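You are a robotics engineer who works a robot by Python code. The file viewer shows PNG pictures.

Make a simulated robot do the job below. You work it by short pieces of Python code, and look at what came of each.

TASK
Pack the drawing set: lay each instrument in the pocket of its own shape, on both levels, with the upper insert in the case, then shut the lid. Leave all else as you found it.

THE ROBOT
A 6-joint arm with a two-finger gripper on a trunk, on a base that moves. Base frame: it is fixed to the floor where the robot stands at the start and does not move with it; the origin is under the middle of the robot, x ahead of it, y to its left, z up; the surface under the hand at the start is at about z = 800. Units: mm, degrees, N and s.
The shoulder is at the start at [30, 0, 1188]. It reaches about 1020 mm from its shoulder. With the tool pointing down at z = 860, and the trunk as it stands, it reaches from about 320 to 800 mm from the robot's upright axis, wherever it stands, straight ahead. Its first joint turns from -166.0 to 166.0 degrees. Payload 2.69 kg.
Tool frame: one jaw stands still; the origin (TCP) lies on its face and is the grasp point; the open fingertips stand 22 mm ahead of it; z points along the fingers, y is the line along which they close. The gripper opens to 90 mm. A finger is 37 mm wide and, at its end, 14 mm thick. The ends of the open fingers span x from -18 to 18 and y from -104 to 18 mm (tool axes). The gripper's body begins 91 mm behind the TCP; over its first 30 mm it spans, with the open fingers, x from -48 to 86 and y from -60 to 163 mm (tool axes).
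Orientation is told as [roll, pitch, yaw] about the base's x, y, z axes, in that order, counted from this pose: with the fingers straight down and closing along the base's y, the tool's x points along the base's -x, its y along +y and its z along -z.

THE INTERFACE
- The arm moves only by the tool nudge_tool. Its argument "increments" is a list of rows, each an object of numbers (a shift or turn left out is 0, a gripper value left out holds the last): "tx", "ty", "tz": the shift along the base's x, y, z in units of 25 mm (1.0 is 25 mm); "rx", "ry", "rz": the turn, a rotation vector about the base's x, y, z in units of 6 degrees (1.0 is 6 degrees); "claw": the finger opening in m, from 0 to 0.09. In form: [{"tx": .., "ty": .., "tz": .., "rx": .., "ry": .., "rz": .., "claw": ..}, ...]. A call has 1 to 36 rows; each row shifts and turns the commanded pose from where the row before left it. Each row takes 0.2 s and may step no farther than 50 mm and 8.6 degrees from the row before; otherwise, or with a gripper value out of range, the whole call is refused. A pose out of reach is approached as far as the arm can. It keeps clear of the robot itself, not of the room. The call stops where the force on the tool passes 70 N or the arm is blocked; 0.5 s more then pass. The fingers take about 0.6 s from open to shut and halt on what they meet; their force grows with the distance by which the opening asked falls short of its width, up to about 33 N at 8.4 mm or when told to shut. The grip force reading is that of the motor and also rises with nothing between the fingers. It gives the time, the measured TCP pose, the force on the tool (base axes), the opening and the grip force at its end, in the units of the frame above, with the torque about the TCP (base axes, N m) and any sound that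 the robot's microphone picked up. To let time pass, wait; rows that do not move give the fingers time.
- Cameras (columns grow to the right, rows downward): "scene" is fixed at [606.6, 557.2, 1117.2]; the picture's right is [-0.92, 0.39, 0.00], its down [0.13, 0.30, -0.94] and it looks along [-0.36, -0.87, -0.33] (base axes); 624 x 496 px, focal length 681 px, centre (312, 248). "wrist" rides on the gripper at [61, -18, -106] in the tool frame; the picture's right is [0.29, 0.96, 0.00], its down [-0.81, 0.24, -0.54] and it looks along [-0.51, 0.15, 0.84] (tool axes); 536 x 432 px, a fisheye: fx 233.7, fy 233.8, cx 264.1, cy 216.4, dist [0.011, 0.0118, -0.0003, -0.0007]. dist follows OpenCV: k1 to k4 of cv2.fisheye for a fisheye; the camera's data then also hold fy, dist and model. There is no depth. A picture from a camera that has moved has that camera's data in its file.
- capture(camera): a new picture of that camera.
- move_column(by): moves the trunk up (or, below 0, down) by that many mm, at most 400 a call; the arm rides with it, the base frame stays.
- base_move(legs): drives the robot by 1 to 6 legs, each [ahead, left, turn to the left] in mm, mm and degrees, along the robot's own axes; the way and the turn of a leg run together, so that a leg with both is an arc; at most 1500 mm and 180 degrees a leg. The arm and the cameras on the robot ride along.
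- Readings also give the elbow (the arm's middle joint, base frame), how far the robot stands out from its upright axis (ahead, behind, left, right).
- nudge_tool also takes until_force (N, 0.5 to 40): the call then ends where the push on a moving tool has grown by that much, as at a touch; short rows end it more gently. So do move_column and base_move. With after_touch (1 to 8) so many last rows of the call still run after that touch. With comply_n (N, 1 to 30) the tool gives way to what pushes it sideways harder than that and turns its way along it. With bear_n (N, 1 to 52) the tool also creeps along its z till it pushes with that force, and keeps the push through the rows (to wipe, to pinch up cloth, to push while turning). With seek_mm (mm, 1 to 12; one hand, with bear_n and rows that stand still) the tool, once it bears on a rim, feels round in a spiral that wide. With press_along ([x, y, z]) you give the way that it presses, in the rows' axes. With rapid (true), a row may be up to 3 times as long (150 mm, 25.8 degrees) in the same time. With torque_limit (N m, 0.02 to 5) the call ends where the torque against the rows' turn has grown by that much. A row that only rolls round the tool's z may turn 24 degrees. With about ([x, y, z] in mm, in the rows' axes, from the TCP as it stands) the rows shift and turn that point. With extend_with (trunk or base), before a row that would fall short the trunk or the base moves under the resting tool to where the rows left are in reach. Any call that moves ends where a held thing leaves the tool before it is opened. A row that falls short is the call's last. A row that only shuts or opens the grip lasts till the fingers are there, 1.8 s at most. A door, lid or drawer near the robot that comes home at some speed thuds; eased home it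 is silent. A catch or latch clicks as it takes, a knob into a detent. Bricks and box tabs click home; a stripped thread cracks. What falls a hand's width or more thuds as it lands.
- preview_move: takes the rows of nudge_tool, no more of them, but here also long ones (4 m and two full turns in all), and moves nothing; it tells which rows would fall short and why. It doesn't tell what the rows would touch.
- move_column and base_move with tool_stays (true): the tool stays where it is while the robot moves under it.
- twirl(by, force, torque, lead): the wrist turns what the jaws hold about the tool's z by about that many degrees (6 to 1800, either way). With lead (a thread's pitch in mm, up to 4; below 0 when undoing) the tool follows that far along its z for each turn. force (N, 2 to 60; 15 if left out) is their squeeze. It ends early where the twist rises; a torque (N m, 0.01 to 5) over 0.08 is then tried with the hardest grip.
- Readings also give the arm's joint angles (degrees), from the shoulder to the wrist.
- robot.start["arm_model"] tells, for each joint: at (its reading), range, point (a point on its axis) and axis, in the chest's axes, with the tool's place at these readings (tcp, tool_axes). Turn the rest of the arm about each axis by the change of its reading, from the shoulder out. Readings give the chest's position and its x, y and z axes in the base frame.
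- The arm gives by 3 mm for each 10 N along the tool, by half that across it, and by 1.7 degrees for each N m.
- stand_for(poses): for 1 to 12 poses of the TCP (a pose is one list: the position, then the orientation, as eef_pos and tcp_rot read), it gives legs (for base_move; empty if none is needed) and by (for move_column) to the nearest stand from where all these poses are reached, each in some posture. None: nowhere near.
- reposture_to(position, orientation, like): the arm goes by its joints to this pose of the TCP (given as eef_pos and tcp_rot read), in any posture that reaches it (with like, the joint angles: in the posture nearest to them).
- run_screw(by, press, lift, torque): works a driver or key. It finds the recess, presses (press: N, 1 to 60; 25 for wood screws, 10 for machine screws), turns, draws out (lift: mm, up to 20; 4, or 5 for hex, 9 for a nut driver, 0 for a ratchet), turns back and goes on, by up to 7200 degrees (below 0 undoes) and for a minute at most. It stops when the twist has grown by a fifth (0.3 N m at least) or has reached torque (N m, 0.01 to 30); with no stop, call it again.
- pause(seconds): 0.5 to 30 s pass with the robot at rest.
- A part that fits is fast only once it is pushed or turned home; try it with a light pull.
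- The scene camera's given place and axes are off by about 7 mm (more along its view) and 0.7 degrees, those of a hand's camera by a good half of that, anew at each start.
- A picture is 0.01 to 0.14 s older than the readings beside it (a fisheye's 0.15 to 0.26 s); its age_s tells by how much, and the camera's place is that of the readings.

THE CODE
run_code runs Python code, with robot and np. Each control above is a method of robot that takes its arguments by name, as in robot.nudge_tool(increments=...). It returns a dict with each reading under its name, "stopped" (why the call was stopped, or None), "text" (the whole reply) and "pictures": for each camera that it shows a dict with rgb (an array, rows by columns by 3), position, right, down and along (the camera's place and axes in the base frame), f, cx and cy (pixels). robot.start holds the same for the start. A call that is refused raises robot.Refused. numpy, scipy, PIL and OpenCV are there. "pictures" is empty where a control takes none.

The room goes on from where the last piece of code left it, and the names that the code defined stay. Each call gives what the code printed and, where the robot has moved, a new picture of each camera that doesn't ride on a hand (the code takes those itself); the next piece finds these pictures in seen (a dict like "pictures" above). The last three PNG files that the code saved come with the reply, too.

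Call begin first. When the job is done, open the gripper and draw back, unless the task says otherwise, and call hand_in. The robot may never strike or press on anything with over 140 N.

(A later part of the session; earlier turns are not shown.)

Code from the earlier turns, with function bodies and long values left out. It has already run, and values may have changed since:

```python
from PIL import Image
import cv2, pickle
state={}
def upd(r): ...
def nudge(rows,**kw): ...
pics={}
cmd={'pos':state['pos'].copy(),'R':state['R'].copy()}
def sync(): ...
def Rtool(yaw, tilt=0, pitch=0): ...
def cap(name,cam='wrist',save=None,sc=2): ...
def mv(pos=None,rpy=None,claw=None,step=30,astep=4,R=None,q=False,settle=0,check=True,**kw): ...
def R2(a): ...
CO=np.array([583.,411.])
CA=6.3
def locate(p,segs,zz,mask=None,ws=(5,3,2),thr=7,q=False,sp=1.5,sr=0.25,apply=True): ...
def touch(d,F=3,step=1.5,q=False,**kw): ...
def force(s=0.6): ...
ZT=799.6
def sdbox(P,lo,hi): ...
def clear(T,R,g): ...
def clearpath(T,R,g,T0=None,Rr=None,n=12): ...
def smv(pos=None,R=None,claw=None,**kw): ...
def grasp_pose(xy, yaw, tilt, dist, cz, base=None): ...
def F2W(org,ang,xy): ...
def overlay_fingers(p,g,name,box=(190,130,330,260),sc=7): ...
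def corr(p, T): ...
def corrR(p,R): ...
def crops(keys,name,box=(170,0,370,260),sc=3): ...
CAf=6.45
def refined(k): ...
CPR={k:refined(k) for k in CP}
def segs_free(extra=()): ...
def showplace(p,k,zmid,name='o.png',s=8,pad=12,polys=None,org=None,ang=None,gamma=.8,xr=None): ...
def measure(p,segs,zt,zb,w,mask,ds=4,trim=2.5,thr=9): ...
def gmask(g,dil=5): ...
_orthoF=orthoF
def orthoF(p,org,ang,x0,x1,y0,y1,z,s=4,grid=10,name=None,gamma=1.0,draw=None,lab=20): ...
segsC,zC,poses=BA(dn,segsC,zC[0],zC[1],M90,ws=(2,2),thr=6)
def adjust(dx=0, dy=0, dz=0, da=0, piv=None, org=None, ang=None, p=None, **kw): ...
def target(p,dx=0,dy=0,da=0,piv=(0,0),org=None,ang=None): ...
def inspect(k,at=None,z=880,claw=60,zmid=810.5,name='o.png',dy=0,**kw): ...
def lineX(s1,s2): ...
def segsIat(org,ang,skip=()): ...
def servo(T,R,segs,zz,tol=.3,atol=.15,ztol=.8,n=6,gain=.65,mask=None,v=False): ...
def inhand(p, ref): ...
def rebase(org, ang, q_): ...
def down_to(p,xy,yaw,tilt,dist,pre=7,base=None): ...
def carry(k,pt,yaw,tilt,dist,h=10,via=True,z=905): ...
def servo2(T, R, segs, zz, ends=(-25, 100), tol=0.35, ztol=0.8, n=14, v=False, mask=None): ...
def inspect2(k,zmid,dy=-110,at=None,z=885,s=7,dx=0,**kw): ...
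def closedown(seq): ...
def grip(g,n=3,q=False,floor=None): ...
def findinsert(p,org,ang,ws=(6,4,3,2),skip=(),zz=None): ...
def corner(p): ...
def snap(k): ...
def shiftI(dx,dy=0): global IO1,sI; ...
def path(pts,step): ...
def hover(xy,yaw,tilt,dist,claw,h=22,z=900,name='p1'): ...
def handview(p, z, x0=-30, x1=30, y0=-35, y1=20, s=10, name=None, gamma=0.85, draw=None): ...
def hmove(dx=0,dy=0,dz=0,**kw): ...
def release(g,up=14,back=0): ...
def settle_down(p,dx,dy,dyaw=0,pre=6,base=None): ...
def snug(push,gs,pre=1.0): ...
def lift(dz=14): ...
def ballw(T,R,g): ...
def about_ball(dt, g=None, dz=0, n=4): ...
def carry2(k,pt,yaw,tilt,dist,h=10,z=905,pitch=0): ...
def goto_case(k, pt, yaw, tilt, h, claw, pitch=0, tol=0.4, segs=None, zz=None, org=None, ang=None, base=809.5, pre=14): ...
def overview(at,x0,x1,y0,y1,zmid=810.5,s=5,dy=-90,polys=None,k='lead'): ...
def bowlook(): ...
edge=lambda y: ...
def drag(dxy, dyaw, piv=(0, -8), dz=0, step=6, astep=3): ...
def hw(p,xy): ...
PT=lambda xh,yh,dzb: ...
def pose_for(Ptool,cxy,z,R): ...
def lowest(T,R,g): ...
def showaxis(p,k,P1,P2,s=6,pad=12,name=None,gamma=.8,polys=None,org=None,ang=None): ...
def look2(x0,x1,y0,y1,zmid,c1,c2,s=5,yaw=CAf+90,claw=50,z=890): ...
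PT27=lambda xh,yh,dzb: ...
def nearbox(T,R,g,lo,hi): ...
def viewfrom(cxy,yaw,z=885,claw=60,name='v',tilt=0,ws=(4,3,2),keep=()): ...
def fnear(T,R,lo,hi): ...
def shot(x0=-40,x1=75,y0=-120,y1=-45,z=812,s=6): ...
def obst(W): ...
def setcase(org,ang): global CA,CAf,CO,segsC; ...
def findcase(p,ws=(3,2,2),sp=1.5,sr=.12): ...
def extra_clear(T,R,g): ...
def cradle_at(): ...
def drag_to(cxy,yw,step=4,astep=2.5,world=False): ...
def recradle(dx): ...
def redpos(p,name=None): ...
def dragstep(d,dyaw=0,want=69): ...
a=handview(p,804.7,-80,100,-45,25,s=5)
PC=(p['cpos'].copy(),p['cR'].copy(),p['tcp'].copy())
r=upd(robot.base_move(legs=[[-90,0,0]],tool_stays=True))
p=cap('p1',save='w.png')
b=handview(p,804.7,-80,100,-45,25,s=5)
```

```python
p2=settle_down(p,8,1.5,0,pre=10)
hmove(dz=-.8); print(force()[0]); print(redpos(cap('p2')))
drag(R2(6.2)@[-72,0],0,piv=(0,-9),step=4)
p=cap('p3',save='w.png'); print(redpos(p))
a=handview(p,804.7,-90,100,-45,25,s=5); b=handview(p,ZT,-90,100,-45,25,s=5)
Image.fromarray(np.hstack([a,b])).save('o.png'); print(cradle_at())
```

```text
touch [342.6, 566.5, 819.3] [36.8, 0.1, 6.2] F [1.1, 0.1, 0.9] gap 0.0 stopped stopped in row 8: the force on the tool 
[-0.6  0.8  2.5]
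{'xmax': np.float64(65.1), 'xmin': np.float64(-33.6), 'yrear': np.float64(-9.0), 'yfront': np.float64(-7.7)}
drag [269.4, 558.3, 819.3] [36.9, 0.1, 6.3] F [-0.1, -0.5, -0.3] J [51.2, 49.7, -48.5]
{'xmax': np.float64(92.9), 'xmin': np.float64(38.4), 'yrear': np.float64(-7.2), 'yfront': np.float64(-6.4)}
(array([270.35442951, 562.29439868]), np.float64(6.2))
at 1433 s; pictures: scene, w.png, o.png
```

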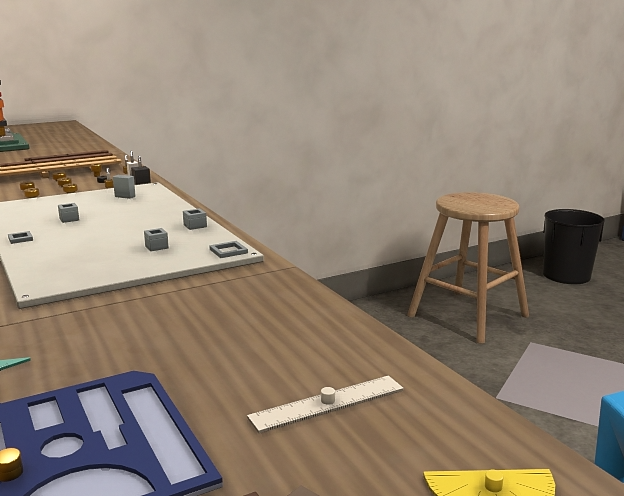

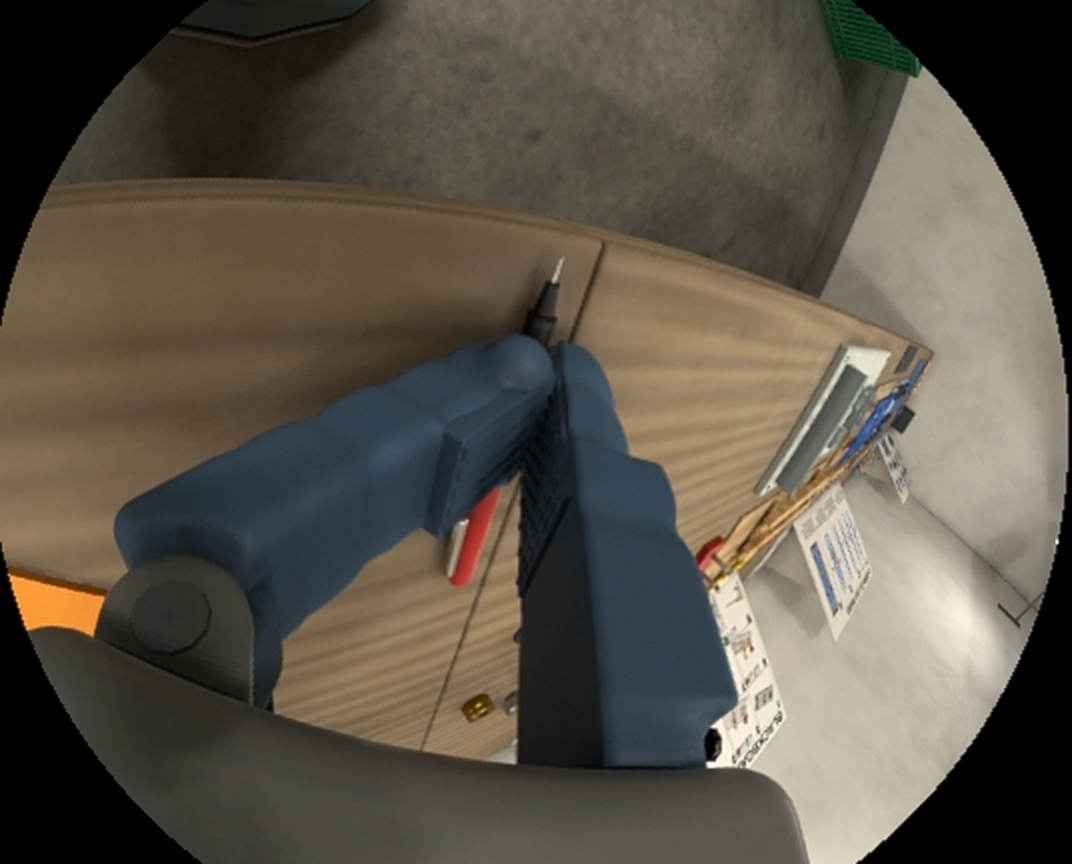

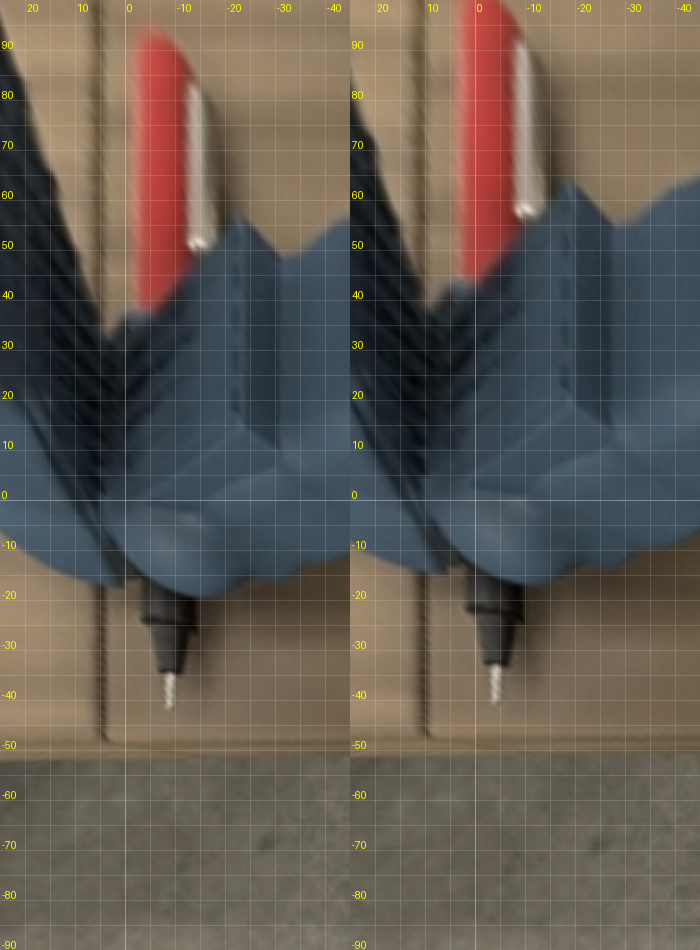

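```python
recradle(25); hmove(dz=-.6); print(force()[0]); print(redpos(cap('p2')))
drag(R2(6.2)@[-42,-3],0,piv=(0,-9),step=3)
p=cap('p3',save='w.png'); print(redpos(p))
a=handview(p,804.7,-90,100,-45,25,s=5); b=handview(p,ZT,-90,100,-45,25,s=5)
Image.fromarray(np.hstack([a,b])).save('o.png'); print(cradle_at())
```

```text
touch [295.5, 559.7, 818.7] [36.9, 0.1, 6.2] F [-0.1, 0.3, 1.1] gap 0.0 stopped stopped in row 6: the force on the tool 
[-0.3  0.2  3.1]
{'xmax': np.float64(65.6), 'xmin': np.float64(-33.1), 'yrear': np.float64(-7.8), 'yfront': np.float64(-6.3)}
drag [253.0, 555.4, 817.9] [36.9, 0.2, 6.2] F [0.9, 0.1, 2.8] J [51.7, 49.1, -50.1]
{'xmax': np.float64(65.4), 'xmin': np.float64(-32.6), 'yrear': np.float64(-8.5), 'yfront': np.float64(-7.4)}
(array([253.77786119, 557.47595674]), np.float64(6.2))
at 1442 s; pictures: scene, w.png, o.png
```

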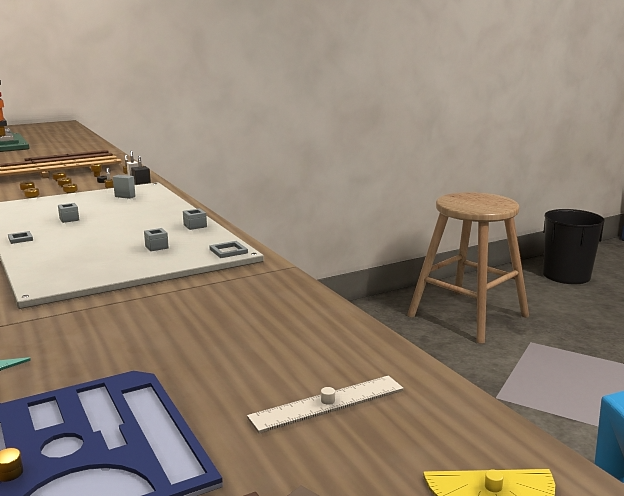

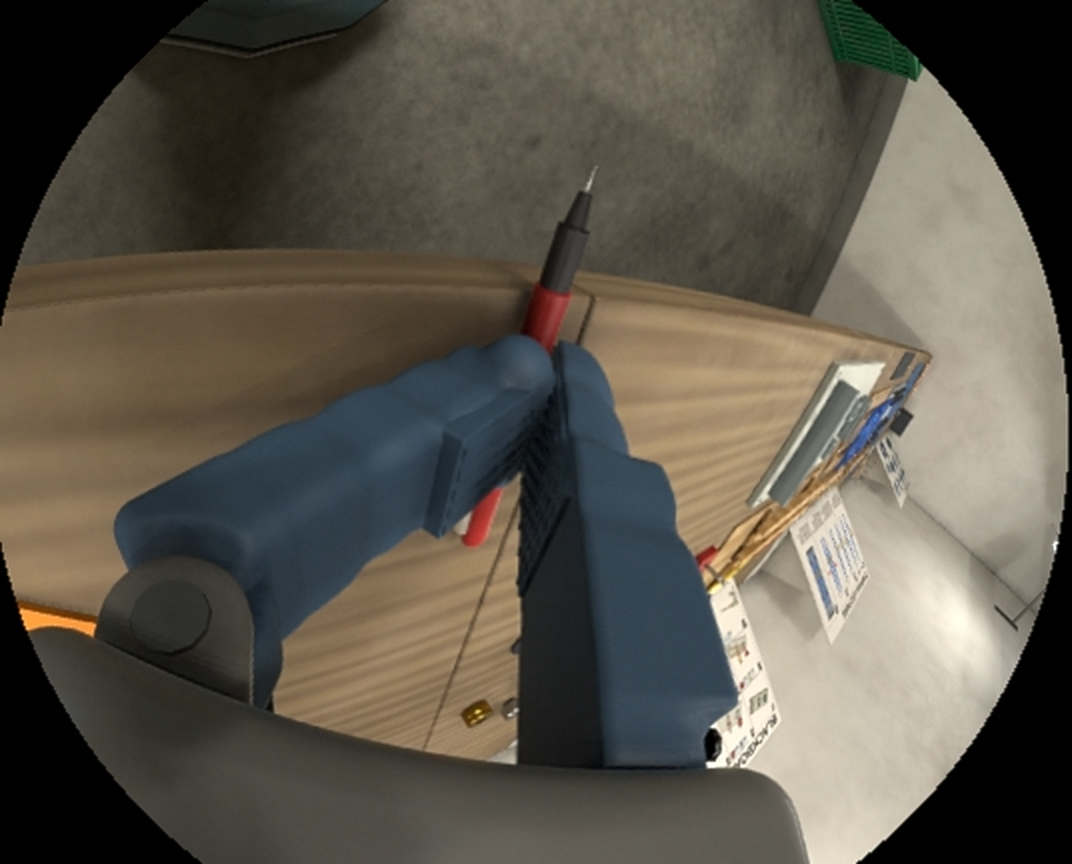

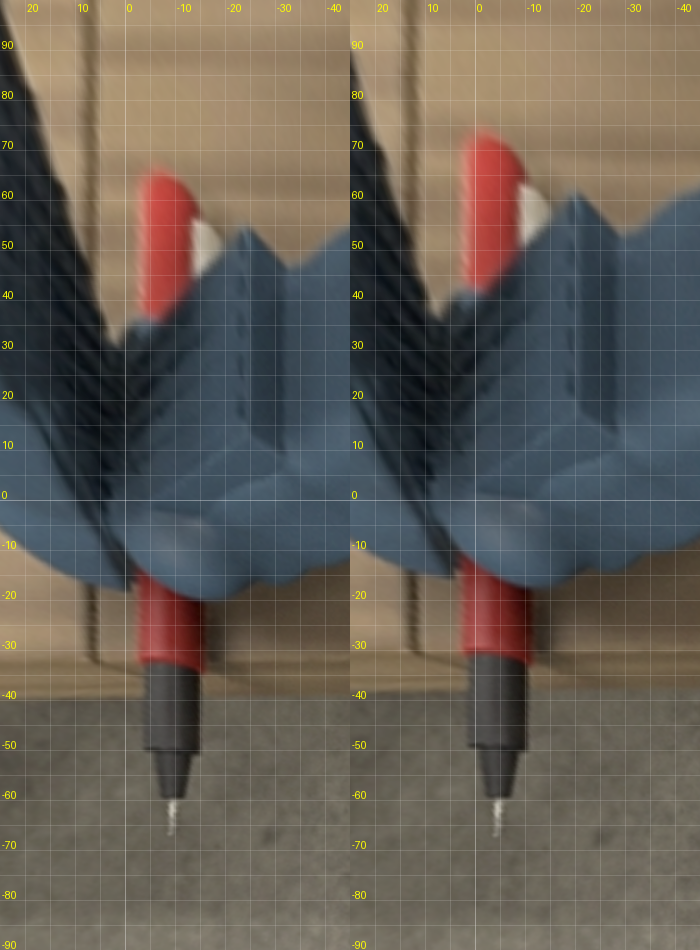

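```python
drag(R2(6.2)@[-25,0],0,piv=(0,-9),step=2.5)
p=cap('p3',save='w.png'); print(redpos(p))
a=handview(p,804.7,-90,100,-45,25,s=5); b=handview(p,ZT,-90,100,-45,25,s=5)
hmove(dz=2.2,step=1); print(force()[0]); p4=cap('p4'); print(redpos(p4),p['tcp'],p4['tcp']); c=handview(p4,804.7,-90,100,-45,25,s=5)
Image.fromarray(np.hstack([a,b,c])).save('o.png'); print(cradle_at())
```

```text
drag [228.3, 550.1, 817.9] [36.8, -0.1, 6.2] F [1.8, 0.8, 4.8] J [52.4, 48.3, -52.4]
{'xmax': np.float64(66.4), 'xmin': np.float64(-32.4), 'yrear': np.float64(-8.3), 'yfront': np.float64(-6.9)}
[0.6 0.  1. ]
{'xmax': np.float64(67.9), 'xmin': np.float64(-32.1), 'yrear': np.float64(-6.7), 'yfront': np.float64(-5.6)} [228.3 550.1 817.9] [228.  550.4 820.8]
(array([228.92408709, 554.77597285]), np.float64(6.2))
at 1446 s; pictures: scene, w.png, o.png
```

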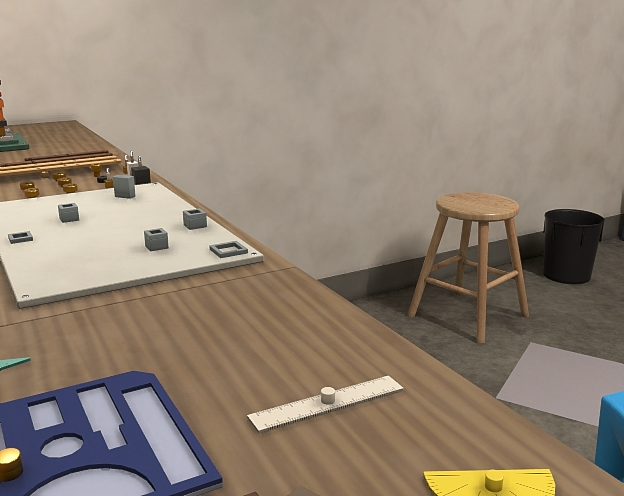

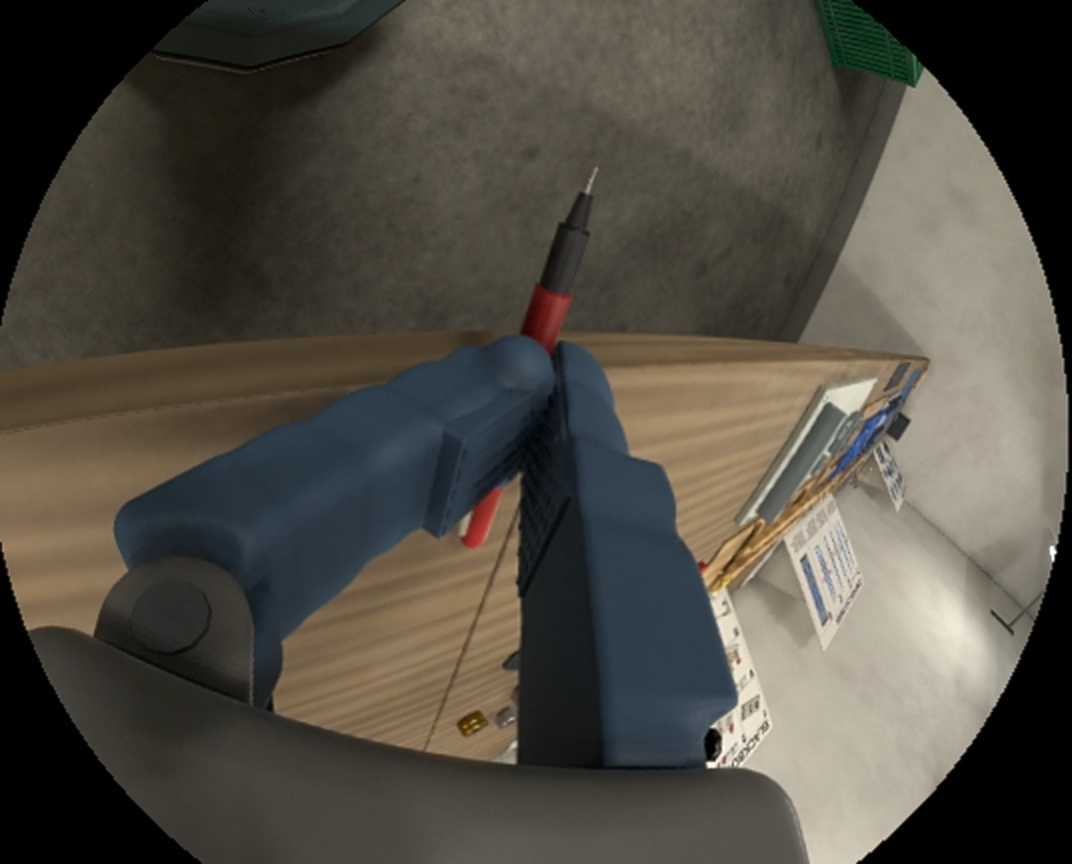

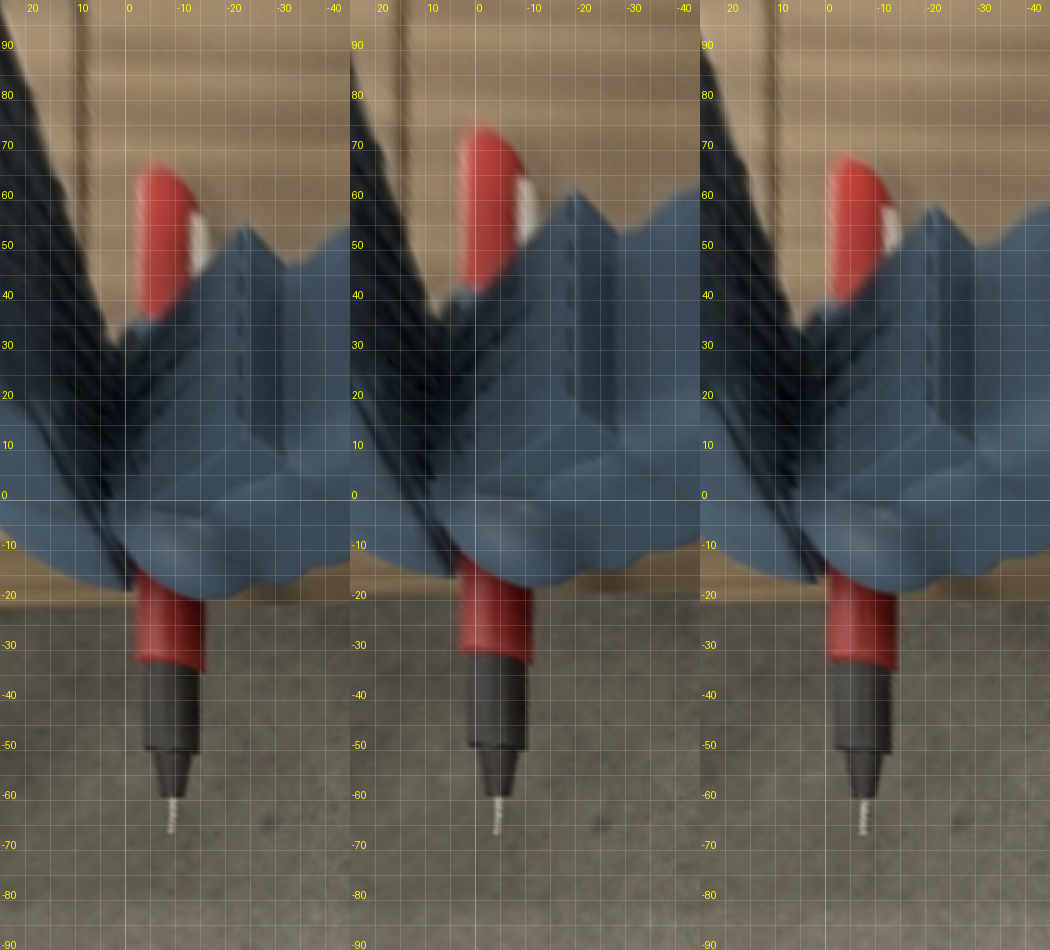

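```python
ims=[]
for k in range(2):
    hmove(dz=2.0,step=1); F=force()[0]; p4=cap('p4'); print(F,redpos(p4),p4['tcp']); ims.append(handview(p4,804.7,-90,100,-45,25,s=5))
    r_=redpos(p4)
    if r_['xmax']>71: break
Image.fromarray(np.hstack([c]+ims)).save('o.png')
```

```text
[-0.2 -1.1 -0.1] {'xmax': np.float64(65.6), 'xmin': np.float64(-33.4), 'yrear': np.float64(-8.0), 'yfront': np.float64(-7.6)} [229.3 550.1 821.8]
[-0.3 -0.3 -0.4] {'xmax': np.float64(64.9), 'xmin': np.float64(-33.4), 'yrear': np.float64(-8.7), 'yfront': np.float64(-8.1)} [229.6 551.3 823.8]
at 1449 s; pictures: scene, o.png
```

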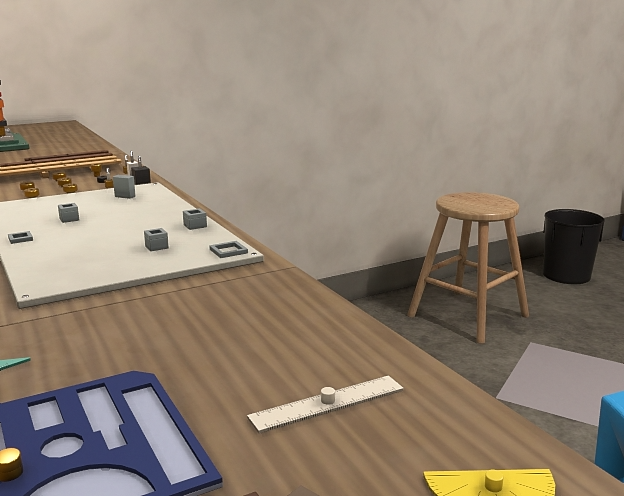

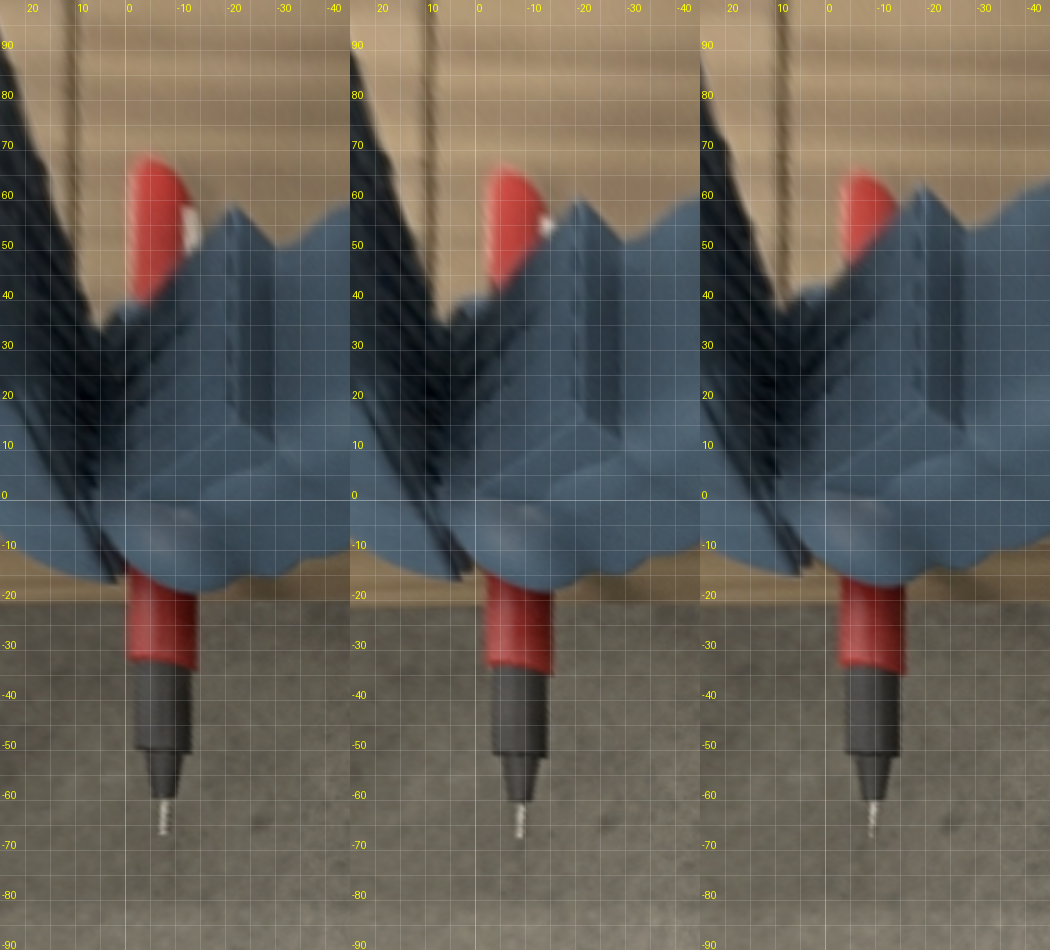

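```python
p=pics['p4']; TIP=hw(p,(-67.5,-9.4)); print('tip',TIP,edge(TIP[1]))
hmove(dz=40,step=6)
T,R=grasp_pose((252,505),6.2,21,0,30)
mv(T,R=R,settle=1,step=15)
mv(T+[0,0,-22],settle=1,step=8,q=True)
touch([0,0,-13],3,1.2); F=force()[0]; print(F,state['pos'],cmd['pos'])
zt_cmd=cmd['pos'][2]; zt_read=state['pos'][2]
hmove(dz=42,step=8)
G=TIP+R2(6.2)@[37,0]
T,R=grasp_pose(G,6.2,21,9.7,22)
mv(np.r_[T[:2],cmd['pos'][2]],q=True,step=15); grip(22)
mv(T,settle=2,step=8)
p=cap('p1',save='w.png'); a=handview(p,804.7,-60,110,-45,25,s=5); b=handview(p,ZT,-60,110,-45,25,s=5)
Image.fromarray(np.hstack([a,b])).save('o.png')
```

```text
tip [162.05288786 547.79369184] 225.55151912985974
t 1452.3 pos [251.2, 497.7, 849.5] rot [21.0, 0.2, 6.1] err [-1.7  0.5 -0.6] [-0.   0.2 -0.1] F [-0.6, -0.1, 0.6] gap 0.0 grip 25.7 J [29.1, 46.4, -30.2] stopped None 
touch [251.2, 498.4, 820.6] [21.0, 0.2, 6.1] F [0.3, 0.2, 0.3] gap 0.0 stopped stopped in row 9: the force on the tool 
[ 0.2  0.3 -0.1] [251.1 498.4 820.6] [252.85147717 497.16201947 820.6       ]
grip: gap 21.6 force 0.0 F [0.4, 0.4, 0.1] pos [197.1, 554.2, 863.0] None
t 1461.8 pos [196.9, 555.8, 842.4] rot [21.0, 0.2, 6.1] err [-1.7  2.2  0.3] [-0.   0.2 -0.1] F [-0.1, -0.4, 0.3] gap 21.6 grip 0.1 J [33.3, 40.4, -25.5] stopped None
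at 1462 s; pictures: scene, w.png, o.png
```

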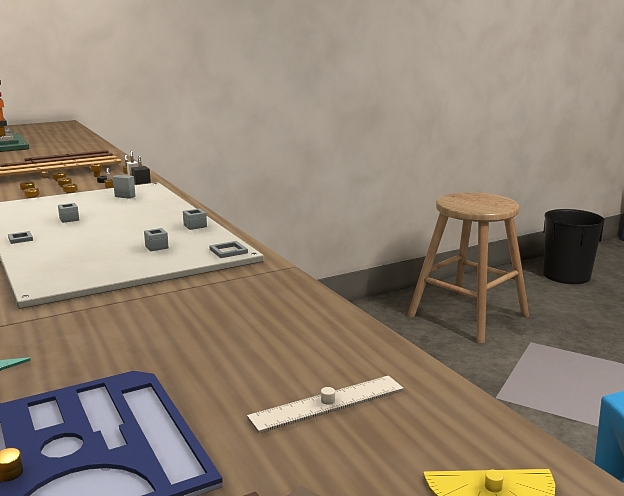

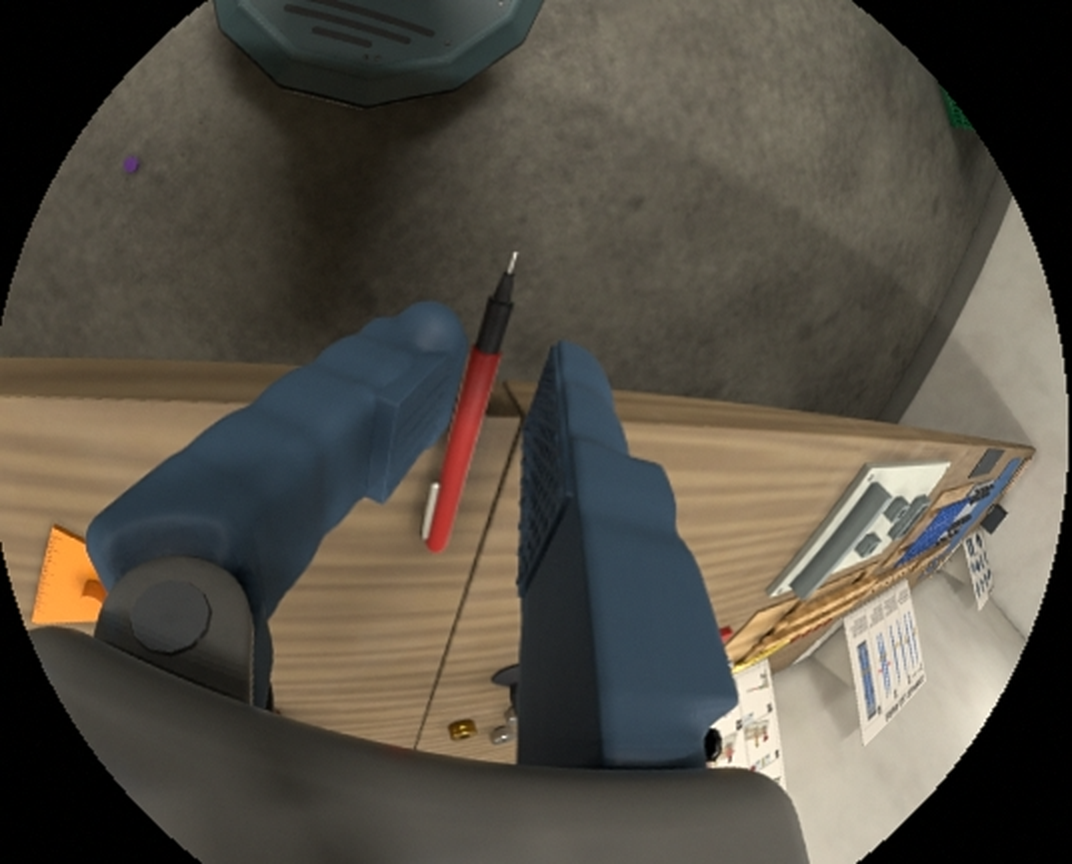

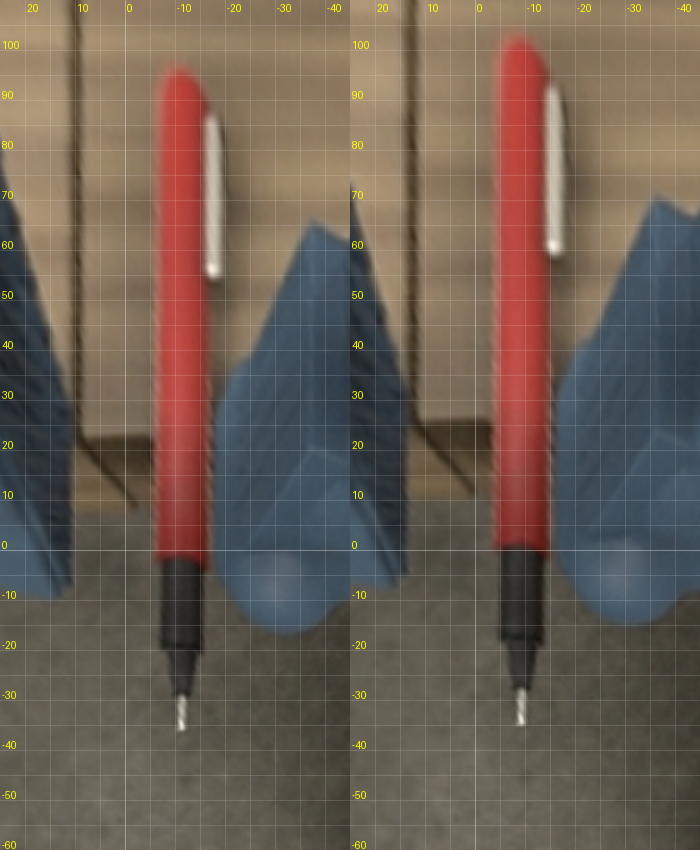

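```python
hmove(dx=0,dy=0,dz=-14,step=5)
p=cap('p2'); a=handview(p,804.7,-60,110,-45,25,s=5); print(p['tcp'])
r=touch([0,0,815.3-p['tcp'][2]],2.5,1.5); nudge([dict(),dict()])
p=cap('p3',save='w.png'); b=handview(p,804.7,-60,110,-45,25,s=5); c=handview(p,ZT,-60,110,-45,25,s=5); print(p['tcp'],cmd['pos'],force()[0])
Image.fromarray(np.hstack([a,b,c])).save('o.png')
```

```text
[196.8 553.9 827.7]
touch [198.7, 554.6, 815.4] [20.8, 0.2, 6.1] F [-0.7, -0.8, 0.2] gap 21.6 stopped 
[198.7 554.6 815.6] [198.64035694 553.59495182 815.73876938] [ 0.2  0.7 -0.3]
at 1467 s; pictures: scene, w.png, o.png
```

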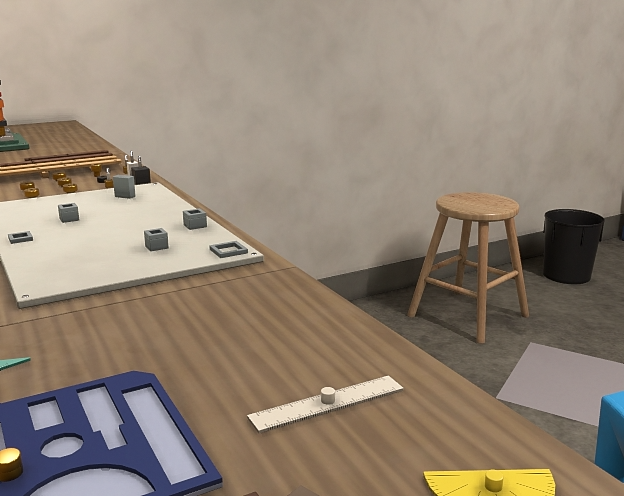

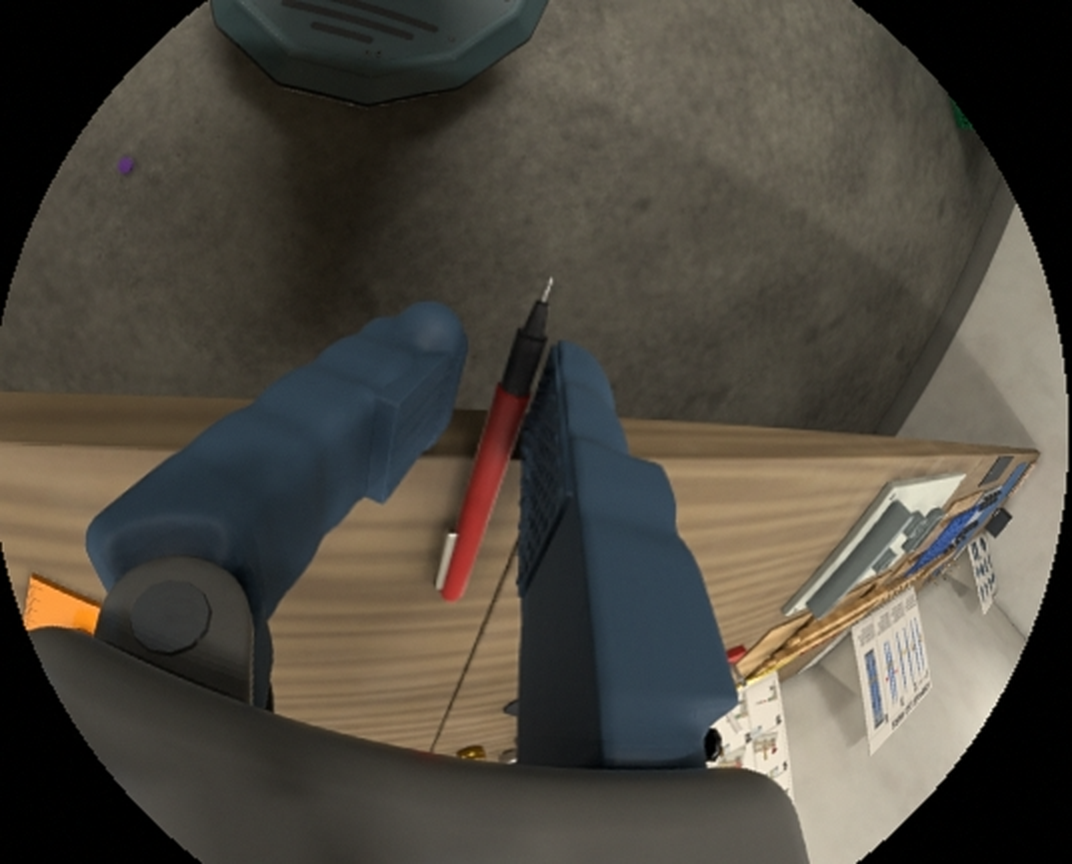

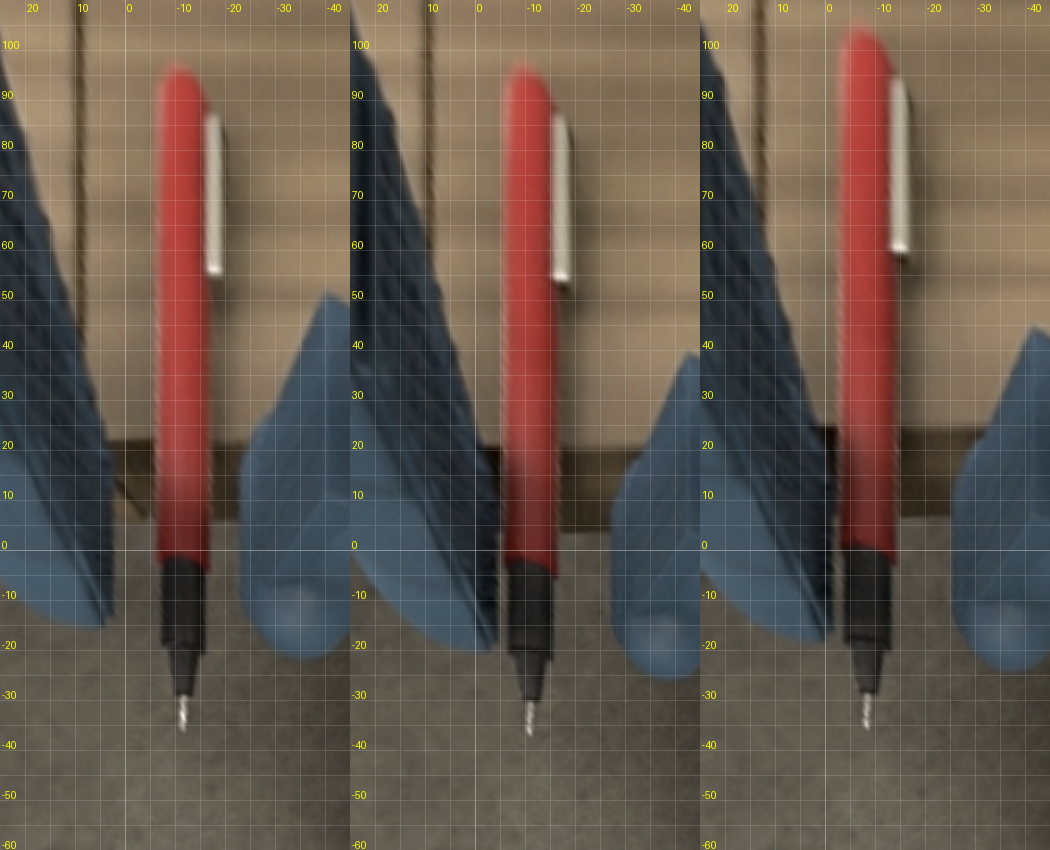

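```python
hmove(dy=-0.9,dz=-1.0,step=1); nudge([dict()])
p=cap('p2'); a=handview(p,804.7,-60,110,-45,25,s=5); print(p['tcp'])
grip(14,2); grip(8,2); grip(0,2)
p3=cap('p3'); b=handview(p3,804.7,-60,110,-45,25,s=5)
hmove(dz=3,step=1.5); nudge([dict()]*4); p4=cap('p4',save='w.png'); c=handview(p4,804.7+p4['tcp'][2]-p3['tcp'][2],-60,110,-45,25,s=5); print(p3['tcp'],p4['tcp'],state['r']['finger_gap'])
Image.fromarray(np.hstack([a,b,c])).save('o.png')
```

```text
[197.5 554.8 815.3]
grip: gap 14.0 force 0.1 F [-0.7, -1.0, 0.0] pos [197.0, 554.1, 812.5] None
grip: gap 9.8 force 6.5 F [-0.2, -0.4, -0.6] pos [197.7, 554.4, 813.1] None
grip: gap 9.4 force 30.7 F [0.7, 0.2, -0.3] pos [196.1, 553.9, 813.8] None
[196.1 553.9 813.8] [197.5 554.  817.6] 9.4
at 1473 s; pictures: scene, w.png, o.png
```

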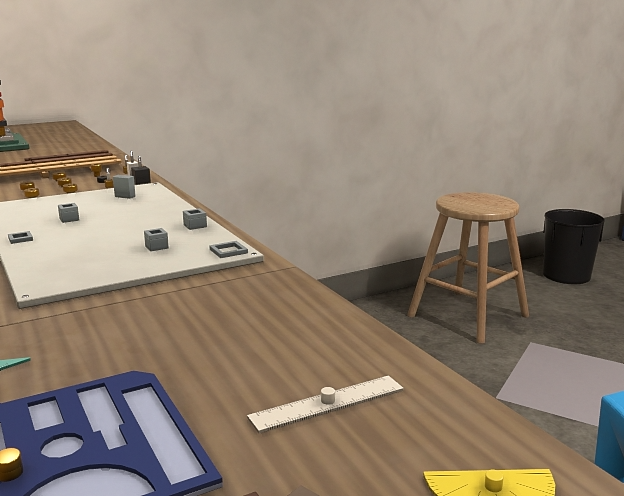

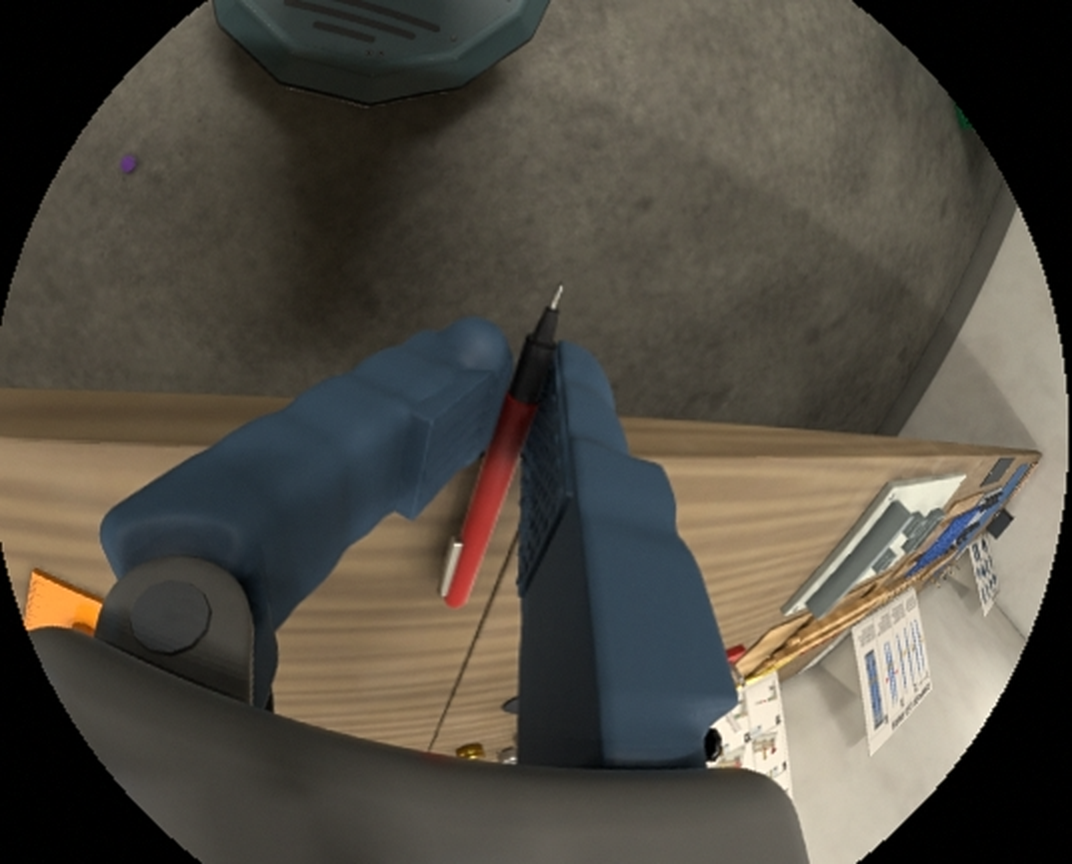

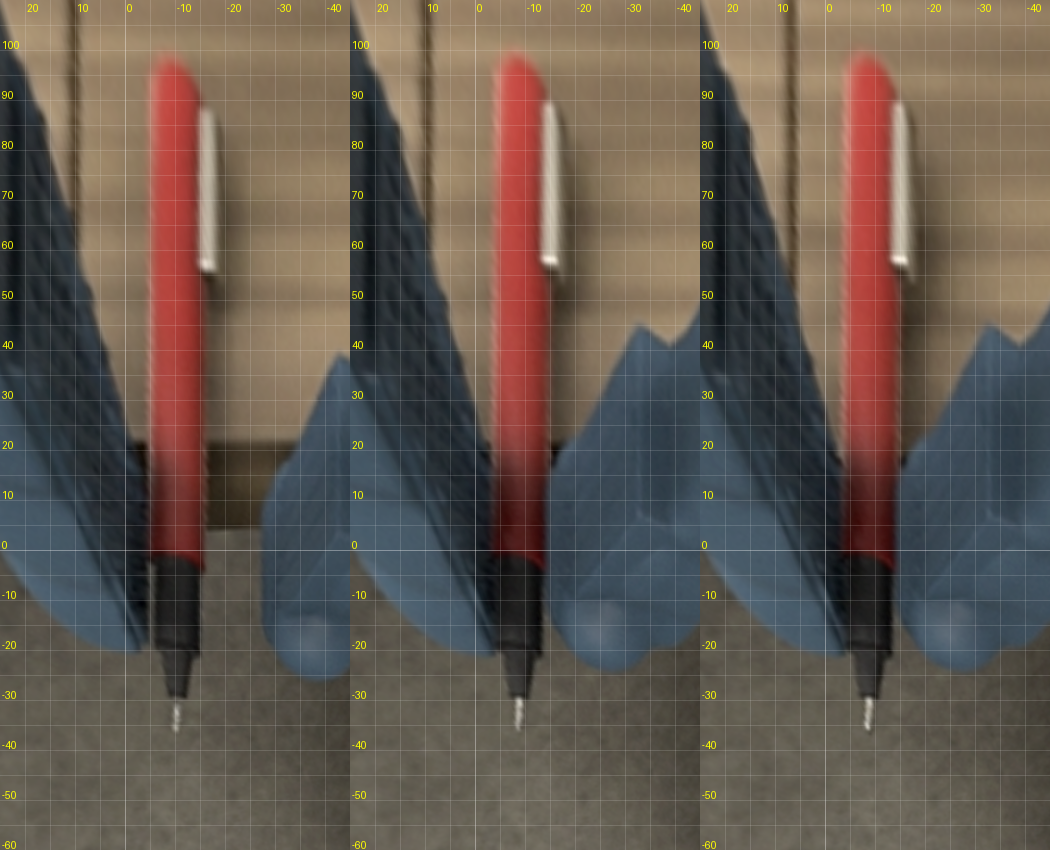

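```python
def toolpt(p,xy,z):
    return p['R'].T@(np.r_[hw(p,xy),z]-p['tcp'])
zz_=p4['tcp'][2]-7.0
handview(p4,zz_,-60,110,-45,25,s=5,name='o2.png')
P1=toolpt(p4,(-36.5,-9.7),zz_); P2=toolpt(p4,(95.5,-9.7),zz_); print(P1,P2)
hmove(dz=14,step=4); hmove(dx=130,dz=10,step=12); mv(np.r_[cmd['pos'][:2],885],q=True,step=12)
smv([420,470,890],step=15,q=True)
r=upd(robot.base_move(legs=[[85,0,0]],tool_stays=True)); sync(); print(r['robot x, y, heading'],r['finger_gap'])
print(CPR['red'].round(1))
Rr=Rtool(CAf,21)
Pm=P1+(P2-P1)*(36.5/132)
T=pose_for(P1,(-57.5,6.3),860,Rr); print(T,lowest(T,Rr,9.4))
smv(np.r_[T[:2],895],Rr,q=True,step=15); smv(T,settle=2,step=10)
p=cap('q0',save='w.png'); locate(p,segs_free([]),zC,thr=5,ws=(6,4,3,2),sp=3,sr=.4)
orthoF(p,CO,CA,-105,105,-140,145,809.5,3.5,draw=list(CPR.values()),gamma=.8,lab=20,name='o.png');
```

```text
[36.5        -4.32052259  5.85788834] [-95.5         -4.32052259   5.85788834]
[-66.0, 427.3, 0.2] 9.4
[[-57.5   7.6]
 [-51.    7.7]
 [-51.   10. ]
 [-42.5  10.1]
 [-42.5  12.2]
 [ 73.3  12.5]
 [ 73.3   0.3]
 [ 66.    0.3]
 [ 66.   -2.6]
 [ 32.   -2.7]
 [ 32.    0.3]
 [-42.5   0.1]
 [-42.5   2.1]
 [-51.    2.2]
 [-51.    4.5]
 [-57.5   4.5]]
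[570.62082679 371.37761206 867.01714672] (np.float64(846.4783773356693), np.float64(846.7450554457467))
t 1487.1 pos [568.7, 370.8, 867.0] rot [21.0, -0.1, 6.4] err [-1.9 -0.6 -0. ] [ 0.  -0.1  0.3] F [0.4, 0.8, -0.7] gap 9.4 grip 30.6 J [21.3, 68.9, -28.6] stopped None 
loc n 23 inl 21 med 0.07 dv [ 0.77 -2.32 -0.88 -0.1  -0.02 -0.05] sd [2.18 0.93 1.86] TCP [569.47 368.48 866.12]
at 1487 s; pictures: scene, o2.png, w.png, o.png
```

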